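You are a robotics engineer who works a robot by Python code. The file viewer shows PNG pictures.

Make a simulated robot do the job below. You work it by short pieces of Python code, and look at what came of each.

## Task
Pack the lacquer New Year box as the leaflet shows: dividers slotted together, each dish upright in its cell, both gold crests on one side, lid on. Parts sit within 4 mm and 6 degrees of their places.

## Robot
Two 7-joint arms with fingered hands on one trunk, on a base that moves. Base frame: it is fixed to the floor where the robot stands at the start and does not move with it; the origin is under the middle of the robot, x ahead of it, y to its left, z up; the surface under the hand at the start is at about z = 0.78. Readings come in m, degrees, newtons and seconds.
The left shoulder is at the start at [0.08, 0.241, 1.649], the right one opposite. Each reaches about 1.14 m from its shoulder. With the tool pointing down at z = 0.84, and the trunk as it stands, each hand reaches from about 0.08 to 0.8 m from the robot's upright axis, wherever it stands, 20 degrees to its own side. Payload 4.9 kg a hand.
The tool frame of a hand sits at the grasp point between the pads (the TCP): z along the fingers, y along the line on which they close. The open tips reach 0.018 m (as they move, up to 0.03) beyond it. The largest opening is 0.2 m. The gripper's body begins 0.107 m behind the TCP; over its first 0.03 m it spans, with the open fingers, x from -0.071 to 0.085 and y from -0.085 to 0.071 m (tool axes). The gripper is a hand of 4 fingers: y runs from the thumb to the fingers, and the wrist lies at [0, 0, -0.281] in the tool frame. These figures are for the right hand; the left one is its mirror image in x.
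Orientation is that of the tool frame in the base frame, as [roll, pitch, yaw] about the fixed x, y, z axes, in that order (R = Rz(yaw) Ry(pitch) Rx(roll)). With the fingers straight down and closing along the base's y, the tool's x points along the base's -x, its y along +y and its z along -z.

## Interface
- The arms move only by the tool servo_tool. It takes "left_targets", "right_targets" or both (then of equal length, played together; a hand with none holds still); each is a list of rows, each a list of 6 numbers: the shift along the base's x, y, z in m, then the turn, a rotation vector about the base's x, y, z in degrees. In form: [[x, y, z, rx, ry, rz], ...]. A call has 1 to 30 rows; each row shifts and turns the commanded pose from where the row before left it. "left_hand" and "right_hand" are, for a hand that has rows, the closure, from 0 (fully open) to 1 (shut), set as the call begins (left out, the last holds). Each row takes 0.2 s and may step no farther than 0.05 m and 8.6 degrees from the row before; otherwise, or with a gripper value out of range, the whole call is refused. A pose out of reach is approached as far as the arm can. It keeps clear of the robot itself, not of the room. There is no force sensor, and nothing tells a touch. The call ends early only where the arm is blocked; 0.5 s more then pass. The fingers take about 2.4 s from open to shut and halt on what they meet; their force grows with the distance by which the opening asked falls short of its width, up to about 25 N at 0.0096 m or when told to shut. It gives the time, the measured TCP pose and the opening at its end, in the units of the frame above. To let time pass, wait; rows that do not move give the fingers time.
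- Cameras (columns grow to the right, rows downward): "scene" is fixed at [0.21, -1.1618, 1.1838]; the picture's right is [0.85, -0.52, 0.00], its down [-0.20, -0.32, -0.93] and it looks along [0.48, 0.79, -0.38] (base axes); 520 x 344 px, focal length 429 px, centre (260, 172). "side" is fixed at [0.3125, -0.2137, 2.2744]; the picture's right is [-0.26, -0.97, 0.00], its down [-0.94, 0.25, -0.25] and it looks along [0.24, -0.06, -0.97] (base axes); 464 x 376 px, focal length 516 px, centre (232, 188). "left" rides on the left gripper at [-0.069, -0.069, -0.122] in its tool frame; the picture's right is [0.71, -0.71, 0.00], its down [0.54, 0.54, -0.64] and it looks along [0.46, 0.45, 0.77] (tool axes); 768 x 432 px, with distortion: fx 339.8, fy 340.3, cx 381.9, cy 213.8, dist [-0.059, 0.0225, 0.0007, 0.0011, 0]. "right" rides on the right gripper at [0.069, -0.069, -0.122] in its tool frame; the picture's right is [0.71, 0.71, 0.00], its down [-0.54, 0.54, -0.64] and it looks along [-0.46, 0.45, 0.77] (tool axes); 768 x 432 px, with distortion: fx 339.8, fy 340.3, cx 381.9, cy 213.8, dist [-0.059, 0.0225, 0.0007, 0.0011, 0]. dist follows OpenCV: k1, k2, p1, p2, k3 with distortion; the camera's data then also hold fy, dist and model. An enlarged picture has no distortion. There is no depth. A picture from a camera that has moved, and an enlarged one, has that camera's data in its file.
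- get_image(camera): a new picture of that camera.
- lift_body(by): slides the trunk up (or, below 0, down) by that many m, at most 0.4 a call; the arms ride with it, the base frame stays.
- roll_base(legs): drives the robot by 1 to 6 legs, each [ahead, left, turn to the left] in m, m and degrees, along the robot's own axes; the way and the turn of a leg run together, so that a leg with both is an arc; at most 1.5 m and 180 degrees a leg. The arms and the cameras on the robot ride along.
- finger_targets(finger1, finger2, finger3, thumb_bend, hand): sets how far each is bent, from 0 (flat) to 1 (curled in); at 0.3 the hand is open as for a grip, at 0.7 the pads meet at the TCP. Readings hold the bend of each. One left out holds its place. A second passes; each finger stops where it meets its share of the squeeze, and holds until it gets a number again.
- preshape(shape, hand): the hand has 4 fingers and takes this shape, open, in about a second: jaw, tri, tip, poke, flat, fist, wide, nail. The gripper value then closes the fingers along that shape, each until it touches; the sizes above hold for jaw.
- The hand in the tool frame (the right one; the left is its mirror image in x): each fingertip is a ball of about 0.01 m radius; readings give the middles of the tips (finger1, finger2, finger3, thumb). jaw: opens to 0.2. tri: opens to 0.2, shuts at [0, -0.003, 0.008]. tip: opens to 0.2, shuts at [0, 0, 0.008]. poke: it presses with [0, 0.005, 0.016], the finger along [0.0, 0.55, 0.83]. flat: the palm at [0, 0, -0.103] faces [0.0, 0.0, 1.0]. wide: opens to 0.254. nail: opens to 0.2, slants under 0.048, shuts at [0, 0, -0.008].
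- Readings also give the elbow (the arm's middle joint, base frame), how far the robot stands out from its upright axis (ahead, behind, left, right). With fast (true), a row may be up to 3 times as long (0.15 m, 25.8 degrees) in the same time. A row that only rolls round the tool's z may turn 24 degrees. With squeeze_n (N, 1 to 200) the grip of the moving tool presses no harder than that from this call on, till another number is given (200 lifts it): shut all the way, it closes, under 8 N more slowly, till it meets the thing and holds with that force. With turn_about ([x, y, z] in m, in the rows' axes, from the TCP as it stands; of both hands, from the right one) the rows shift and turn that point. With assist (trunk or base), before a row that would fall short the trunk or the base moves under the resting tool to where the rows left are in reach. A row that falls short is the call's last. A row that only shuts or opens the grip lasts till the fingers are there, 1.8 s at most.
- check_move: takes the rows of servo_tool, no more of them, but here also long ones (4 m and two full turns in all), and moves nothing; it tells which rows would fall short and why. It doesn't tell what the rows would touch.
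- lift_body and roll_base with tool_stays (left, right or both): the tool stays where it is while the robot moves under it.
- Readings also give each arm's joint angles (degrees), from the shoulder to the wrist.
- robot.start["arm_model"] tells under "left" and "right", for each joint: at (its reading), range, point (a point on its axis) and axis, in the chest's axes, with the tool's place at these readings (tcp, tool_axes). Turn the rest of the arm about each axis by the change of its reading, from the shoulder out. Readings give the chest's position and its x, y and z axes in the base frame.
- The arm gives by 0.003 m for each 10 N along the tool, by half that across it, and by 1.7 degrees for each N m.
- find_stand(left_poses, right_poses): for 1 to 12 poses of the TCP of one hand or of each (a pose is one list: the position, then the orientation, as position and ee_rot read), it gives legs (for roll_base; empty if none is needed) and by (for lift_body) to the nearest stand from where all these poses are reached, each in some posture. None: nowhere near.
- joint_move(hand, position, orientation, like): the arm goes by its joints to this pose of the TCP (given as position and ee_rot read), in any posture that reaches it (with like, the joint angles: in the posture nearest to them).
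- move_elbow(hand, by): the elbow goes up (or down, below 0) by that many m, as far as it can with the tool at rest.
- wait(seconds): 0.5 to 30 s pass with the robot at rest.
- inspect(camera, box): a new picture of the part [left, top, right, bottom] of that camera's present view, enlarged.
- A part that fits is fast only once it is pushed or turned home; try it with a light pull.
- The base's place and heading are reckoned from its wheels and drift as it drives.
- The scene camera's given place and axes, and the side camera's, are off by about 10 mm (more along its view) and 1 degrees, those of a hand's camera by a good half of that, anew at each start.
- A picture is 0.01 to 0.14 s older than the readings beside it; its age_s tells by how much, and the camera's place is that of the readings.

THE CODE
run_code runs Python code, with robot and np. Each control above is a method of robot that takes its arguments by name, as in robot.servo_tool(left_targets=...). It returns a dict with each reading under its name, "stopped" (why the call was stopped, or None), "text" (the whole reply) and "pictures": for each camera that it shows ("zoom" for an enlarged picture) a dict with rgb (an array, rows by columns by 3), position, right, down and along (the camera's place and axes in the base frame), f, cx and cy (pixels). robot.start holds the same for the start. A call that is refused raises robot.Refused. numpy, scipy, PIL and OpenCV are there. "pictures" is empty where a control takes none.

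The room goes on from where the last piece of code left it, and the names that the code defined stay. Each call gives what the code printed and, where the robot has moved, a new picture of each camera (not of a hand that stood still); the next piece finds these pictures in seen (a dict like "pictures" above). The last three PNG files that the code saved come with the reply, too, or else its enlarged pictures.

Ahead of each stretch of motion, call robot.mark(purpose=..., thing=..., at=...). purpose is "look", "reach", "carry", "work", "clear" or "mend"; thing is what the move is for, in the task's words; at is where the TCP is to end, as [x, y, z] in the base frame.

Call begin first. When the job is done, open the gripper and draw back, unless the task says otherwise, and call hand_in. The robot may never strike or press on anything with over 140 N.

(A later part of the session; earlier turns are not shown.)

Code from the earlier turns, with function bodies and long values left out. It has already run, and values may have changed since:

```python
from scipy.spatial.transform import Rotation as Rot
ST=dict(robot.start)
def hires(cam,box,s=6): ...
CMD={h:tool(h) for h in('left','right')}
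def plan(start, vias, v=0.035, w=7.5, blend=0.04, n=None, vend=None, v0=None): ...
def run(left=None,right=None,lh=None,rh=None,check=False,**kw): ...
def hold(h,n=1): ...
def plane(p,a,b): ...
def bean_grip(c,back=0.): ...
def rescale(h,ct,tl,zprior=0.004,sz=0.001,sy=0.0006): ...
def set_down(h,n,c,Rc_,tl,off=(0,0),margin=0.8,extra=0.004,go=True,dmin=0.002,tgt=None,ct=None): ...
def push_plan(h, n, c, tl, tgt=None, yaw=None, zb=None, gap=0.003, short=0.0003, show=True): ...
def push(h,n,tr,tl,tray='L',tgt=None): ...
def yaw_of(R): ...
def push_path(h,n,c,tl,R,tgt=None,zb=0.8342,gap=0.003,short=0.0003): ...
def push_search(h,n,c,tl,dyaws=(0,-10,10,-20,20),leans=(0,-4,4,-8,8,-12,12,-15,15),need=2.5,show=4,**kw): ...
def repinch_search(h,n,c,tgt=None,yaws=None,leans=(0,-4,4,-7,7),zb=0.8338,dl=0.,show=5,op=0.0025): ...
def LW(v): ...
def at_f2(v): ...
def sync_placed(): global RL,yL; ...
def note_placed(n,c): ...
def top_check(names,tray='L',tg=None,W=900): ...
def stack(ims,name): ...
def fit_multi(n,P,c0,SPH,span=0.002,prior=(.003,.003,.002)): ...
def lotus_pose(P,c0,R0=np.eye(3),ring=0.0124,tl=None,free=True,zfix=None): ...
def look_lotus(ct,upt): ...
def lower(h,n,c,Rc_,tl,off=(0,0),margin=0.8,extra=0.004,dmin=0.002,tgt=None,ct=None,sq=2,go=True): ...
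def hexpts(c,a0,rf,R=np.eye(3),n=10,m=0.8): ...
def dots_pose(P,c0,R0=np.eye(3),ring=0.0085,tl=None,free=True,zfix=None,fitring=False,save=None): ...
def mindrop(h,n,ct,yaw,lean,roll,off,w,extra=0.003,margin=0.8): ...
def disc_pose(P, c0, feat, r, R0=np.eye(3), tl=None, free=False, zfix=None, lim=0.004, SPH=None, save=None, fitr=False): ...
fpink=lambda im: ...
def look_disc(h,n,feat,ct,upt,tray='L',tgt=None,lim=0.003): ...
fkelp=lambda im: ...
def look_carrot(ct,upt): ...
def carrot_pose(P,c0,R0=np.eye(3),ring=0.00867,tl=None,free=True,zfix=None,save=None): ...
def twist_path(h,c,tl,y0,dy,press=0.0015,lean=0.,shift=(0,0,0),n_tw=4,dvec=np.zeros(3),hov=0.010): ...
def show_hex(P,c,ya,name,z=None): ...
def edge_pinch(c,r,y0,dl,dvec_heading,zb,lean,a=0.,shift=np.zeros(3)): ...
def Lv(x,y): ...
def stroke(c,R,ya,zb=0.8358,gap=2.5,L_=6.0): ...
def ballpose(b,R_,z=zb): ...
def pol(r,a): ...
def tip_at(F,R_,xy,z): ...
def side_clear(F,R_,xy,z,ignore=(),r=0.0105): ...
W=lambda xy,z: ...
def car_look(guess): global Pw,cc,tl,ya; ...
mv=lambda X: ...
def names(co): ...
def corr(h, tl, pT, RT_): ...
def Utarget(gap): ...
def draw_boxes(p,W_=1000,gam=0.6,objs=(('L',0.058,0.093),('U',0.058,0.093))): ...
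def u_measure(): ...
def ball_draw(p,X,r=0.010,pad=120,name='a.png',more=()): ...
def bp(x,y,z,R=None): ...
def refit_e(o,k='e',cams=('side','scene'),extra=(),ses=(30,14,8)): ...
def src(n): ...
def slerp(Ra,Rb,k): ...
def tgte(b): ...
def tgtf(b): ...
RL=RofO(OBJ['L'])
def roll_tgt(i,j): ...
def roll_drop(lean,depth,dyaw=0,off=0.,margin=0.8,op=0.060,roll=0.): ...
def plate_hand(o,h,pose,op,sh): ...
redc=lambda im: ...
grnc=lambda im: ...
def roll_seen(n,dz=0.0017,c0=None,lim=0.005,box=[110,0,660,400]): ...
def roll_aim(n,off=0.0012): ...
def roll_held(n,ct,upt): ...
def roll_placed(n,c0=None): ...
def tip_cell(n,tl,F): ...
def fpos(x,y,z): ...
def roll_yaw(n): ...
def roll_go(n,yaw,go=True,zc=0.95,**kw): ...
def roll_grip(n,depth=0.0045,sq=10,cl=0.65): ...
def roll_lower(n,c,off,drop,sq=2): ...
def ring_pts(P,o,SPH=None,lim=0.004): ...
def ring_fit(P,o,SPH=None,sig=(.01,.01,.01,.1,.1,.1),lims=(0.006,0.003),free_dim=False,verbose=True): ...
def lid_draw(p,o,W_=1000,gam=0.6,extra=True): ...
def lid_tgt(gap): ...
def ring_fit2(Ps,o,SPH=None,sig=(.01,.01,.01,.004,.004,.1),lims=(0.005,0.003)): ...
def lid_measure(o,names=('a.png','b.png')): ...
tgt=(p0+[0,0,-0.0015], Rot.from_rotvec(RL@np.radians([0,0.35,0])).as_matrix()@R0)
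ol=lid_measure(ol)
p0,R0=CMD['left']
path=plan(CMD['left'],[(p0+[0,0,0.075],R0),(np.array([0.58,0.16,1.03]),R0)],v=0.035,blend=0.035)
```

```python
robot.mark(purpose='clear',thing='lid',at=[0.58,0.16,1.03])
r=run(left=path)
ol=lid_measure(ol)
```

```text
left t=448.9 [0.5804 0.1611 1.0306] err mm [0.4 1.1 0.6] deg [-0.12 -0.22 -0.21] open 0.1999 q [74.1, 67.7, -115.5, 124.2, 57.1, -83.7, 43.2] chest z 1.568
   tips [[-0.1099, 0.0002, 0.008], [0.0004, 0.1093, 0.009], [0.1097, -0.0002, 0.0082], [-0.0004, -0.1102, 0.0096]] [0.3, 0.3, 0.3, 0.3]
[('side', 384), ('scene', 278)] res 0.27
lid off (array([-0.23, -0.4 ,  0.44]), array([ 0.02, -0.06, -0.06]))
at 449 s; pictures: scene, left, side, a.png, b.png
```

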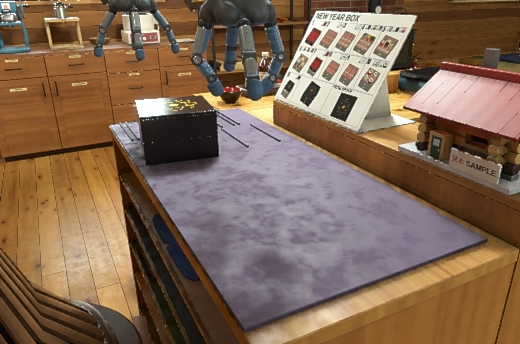

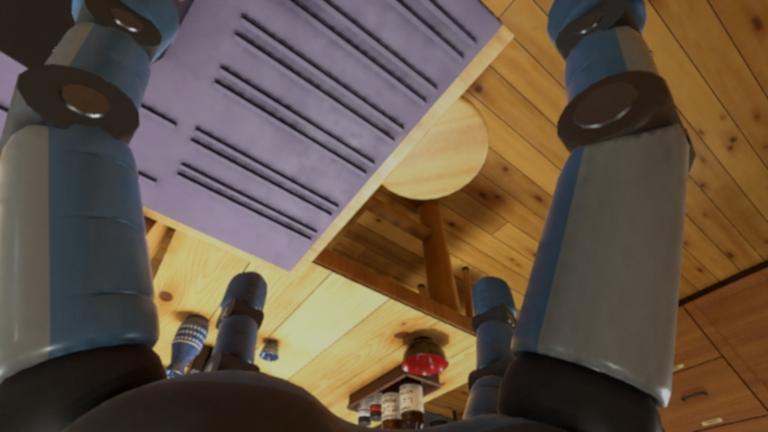

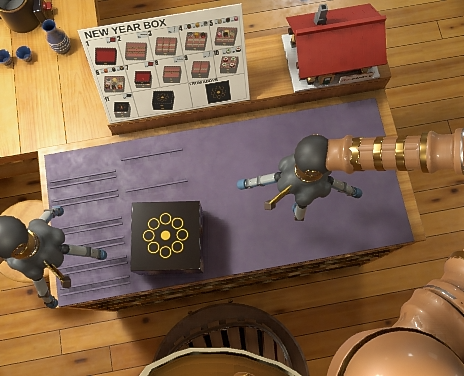

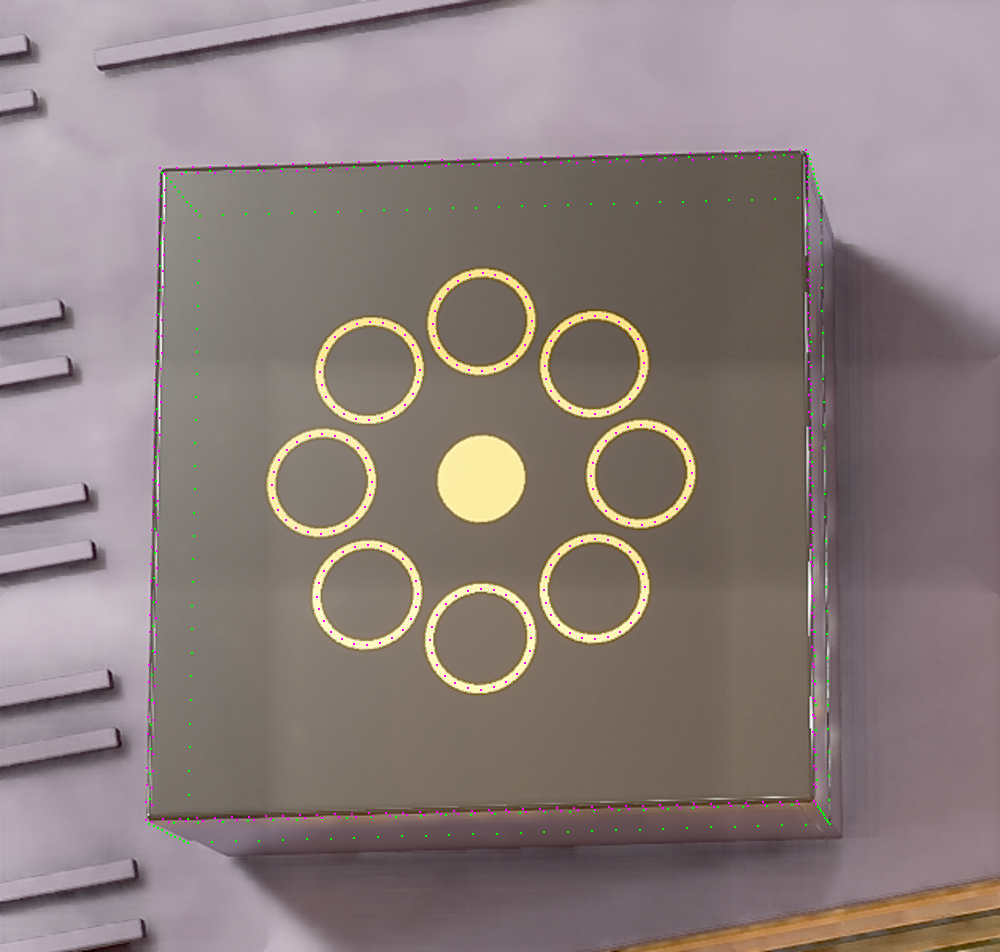

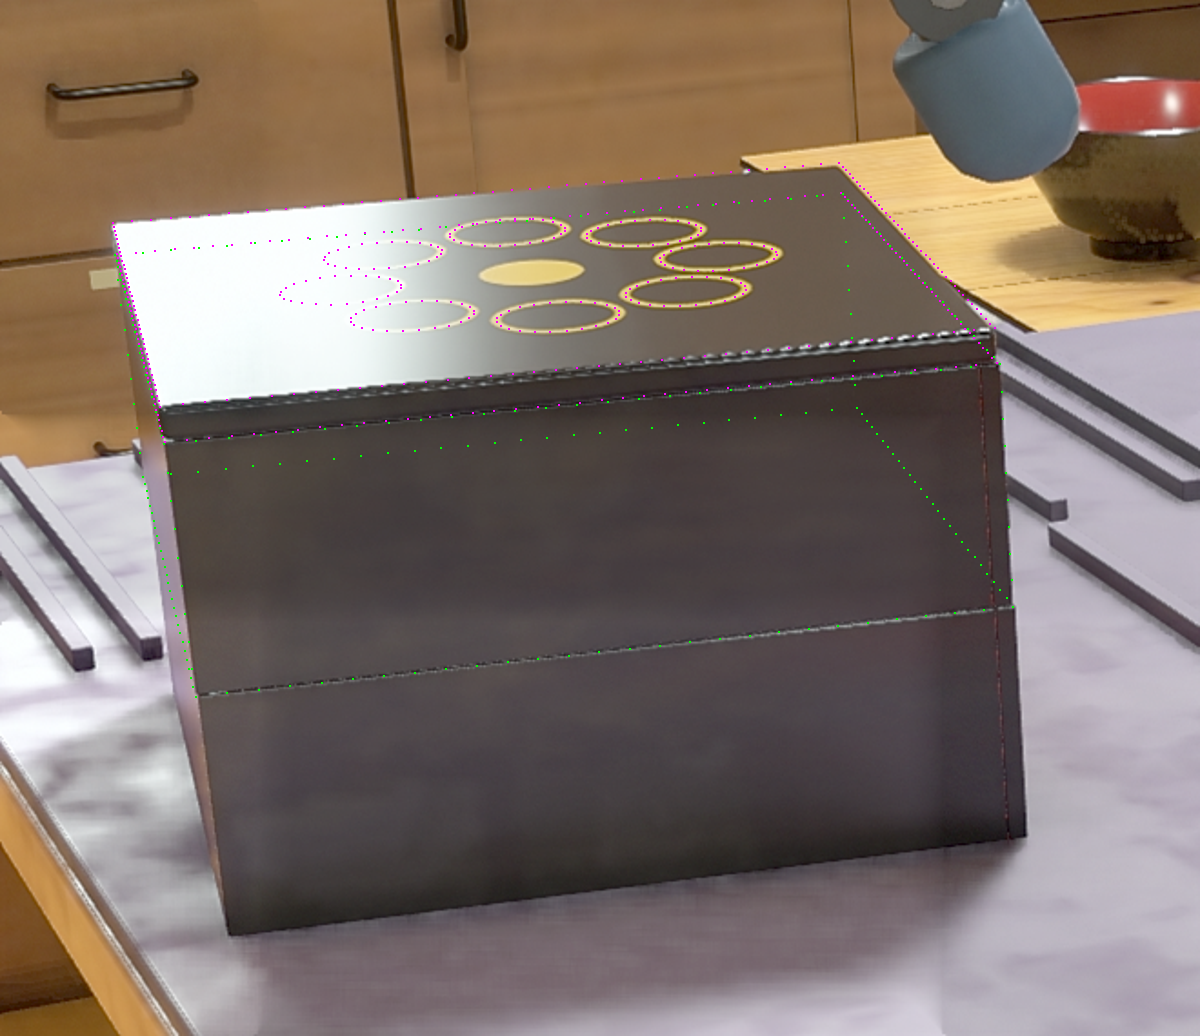

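```python
from PIL import Image
sp=robot.start['pictures']
a=np.hstack([sp['side']['rgb'],seen['side']['rgb']]); b=np.hstack([sp['scene']['rgb'],seen['scene']['rgb']])
Image.fromarray(a).resize((a.shape[1]*2,a.shape[0]*2),Image.LANCZOS).save('a.png')
Image.fromarray(b).resize((int(b.shape[1]*1.8),int(b.shape[0]*1.8)),Image.LANCZOS).save('b.png')
z=hires('side',[75,0,255,130],6)
Image.fromarray(z['rgb'].astype(np.uint8)).save('c.png')
print(ST['right_opening'], ST['left_opening'])
```

```text
0.0619 0.1999
at 449 s; pictures: a.png, b.png, c.png
```

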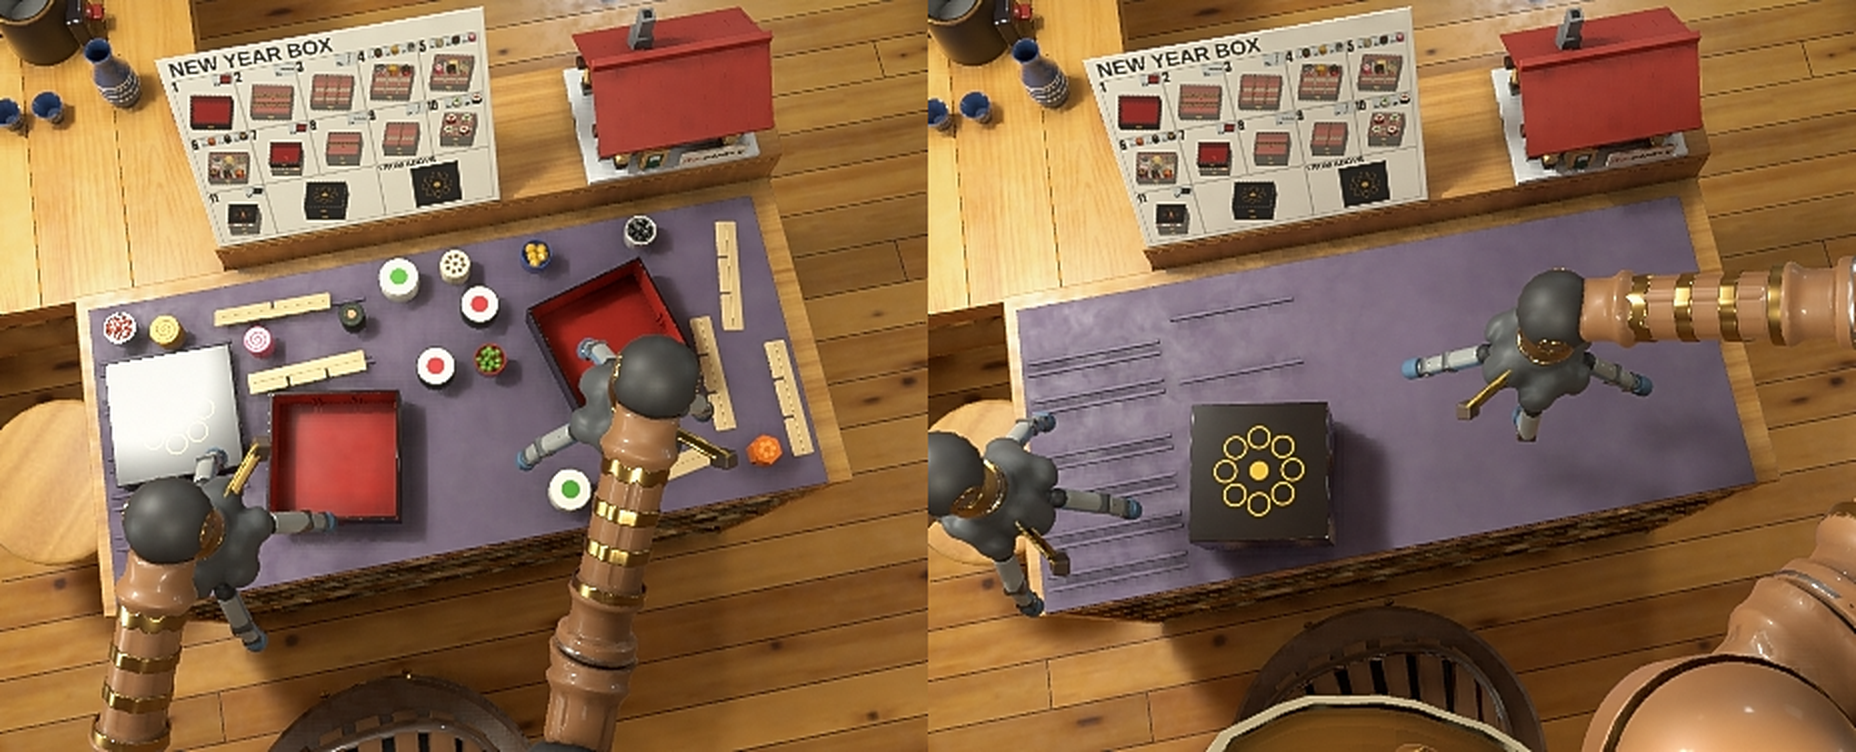

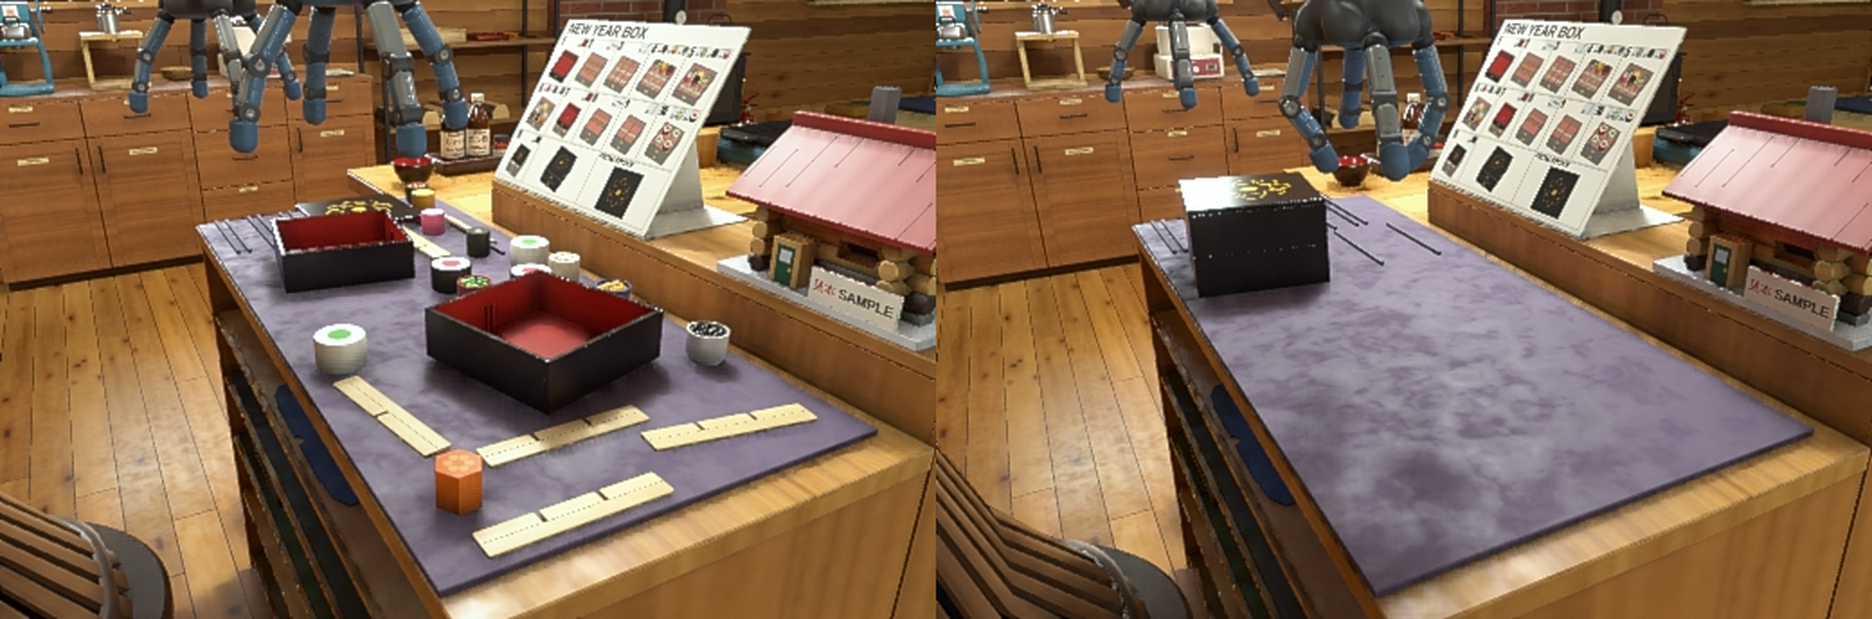

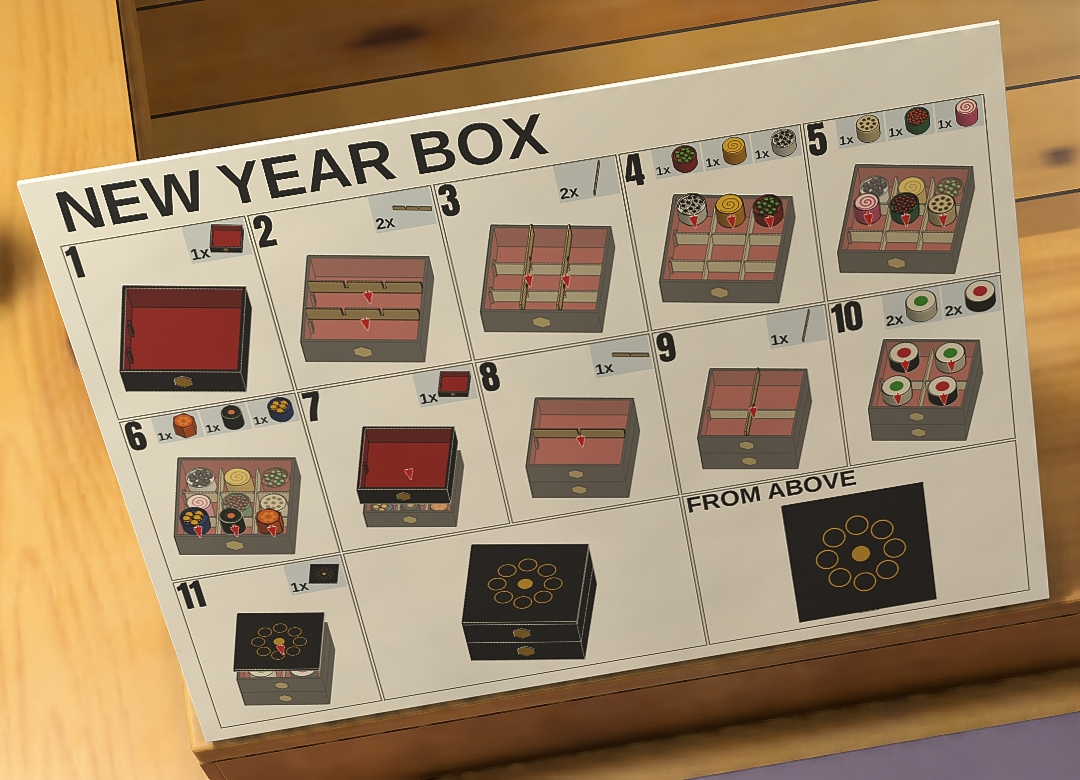

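```python
robot.mark(purpose='clear',thing='New Year box',at=[float(x) for x in CMD['right'][0]])
r=run(right=hold('right'),rh=0.0)
ol=lid_measure(ol)
```

```text
right t=451.6 [ 0.582  -0.4612  1.0229] err mm [ 2.  -1.2  2.9] deg [-0.11  0.15 -0.05] open 0.1992 q [64.8, 86.6, -127.4, 123.0, 64.3, -61.6, 86.0] chest z 1.568
   tips [[0.1428, 0.0001, -0.0096], [-0.0003, 0.11, 0.0088], [-0.1442, 0.0004, -0.0106], [0.0003, -0.11, 0.008]] [0.0, 0.3, 0.0, 0.3]
[('side', 384), ('scene', 279)] res 0.27
lid off (array([-0.23, -0.4 ,  0.44]), array([ 0.02, -0.06, -0.06]))
at 452 s; pictures: scene, right, side, a.png, b.png
```

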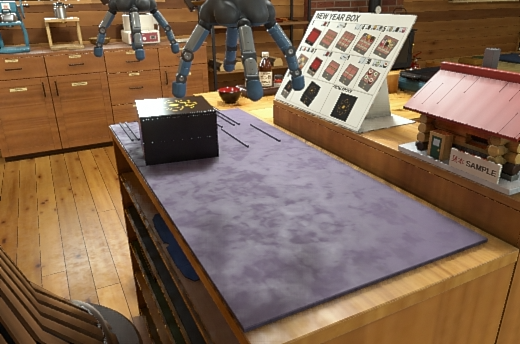

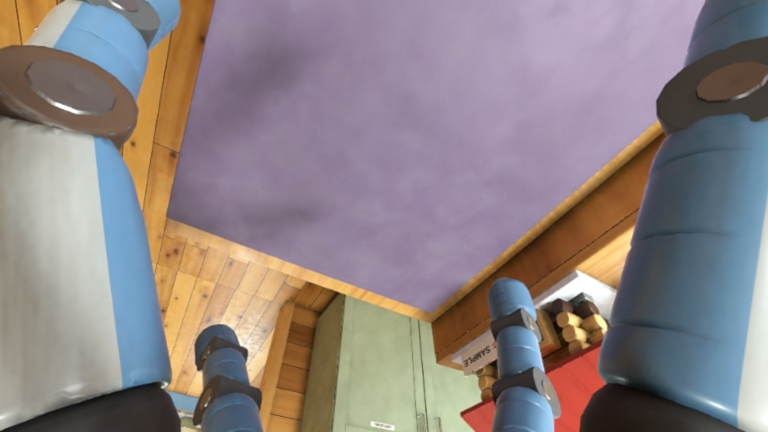

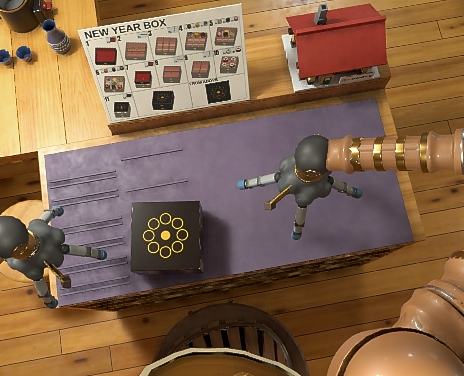

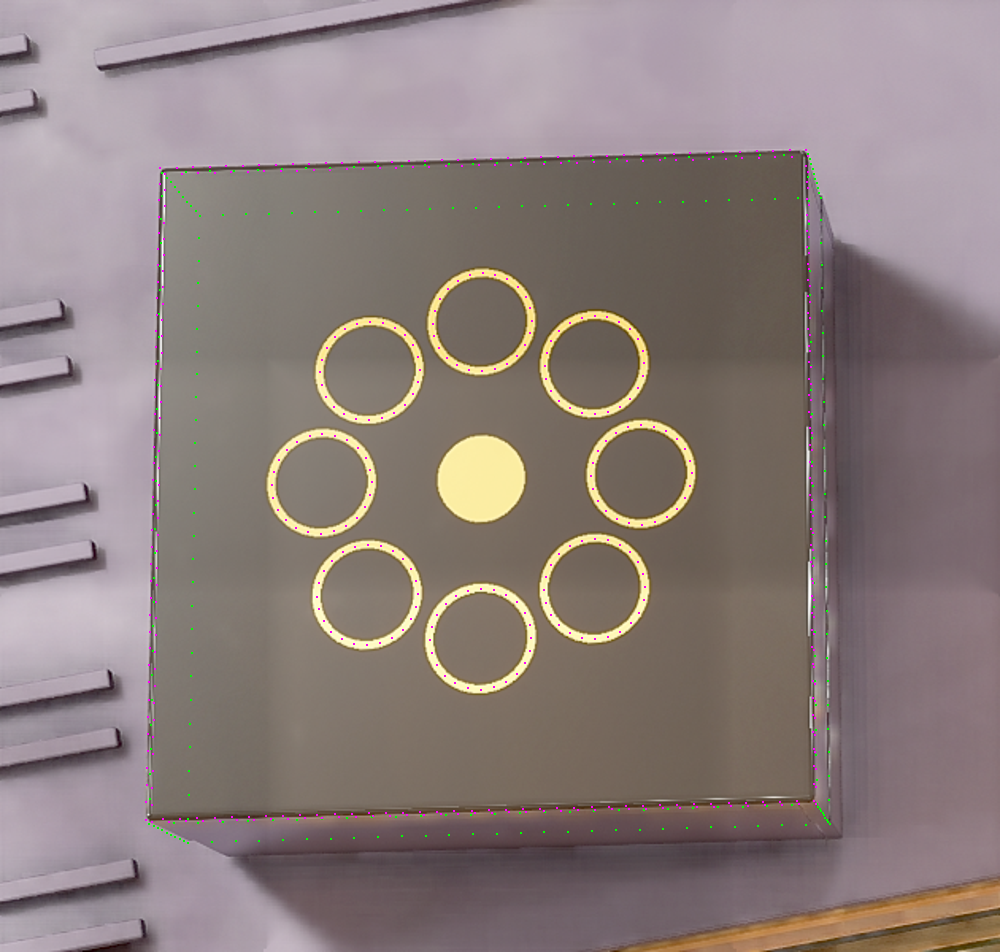

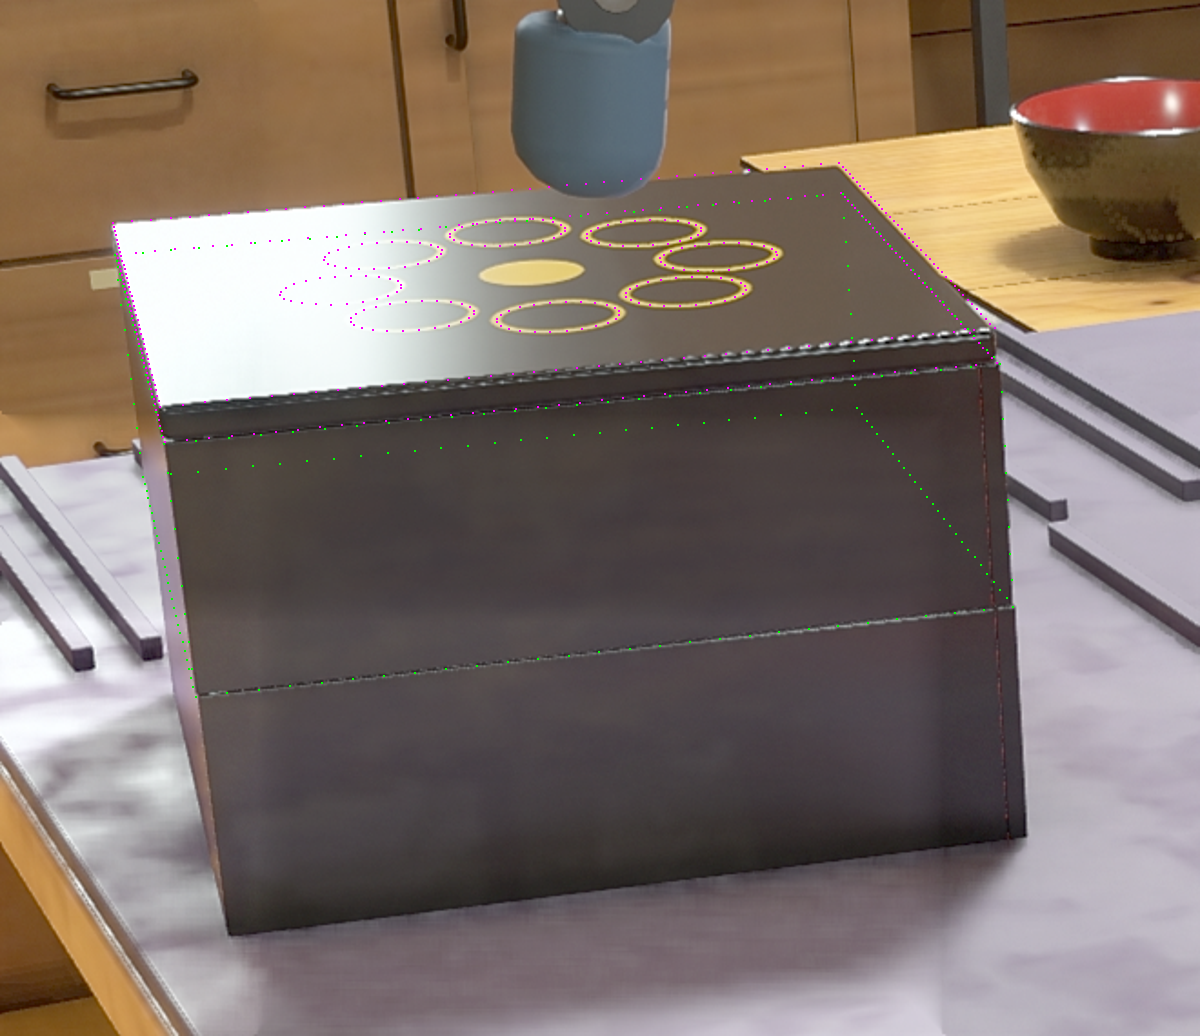

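Request:
hand_in()

```text
Handed in.
```

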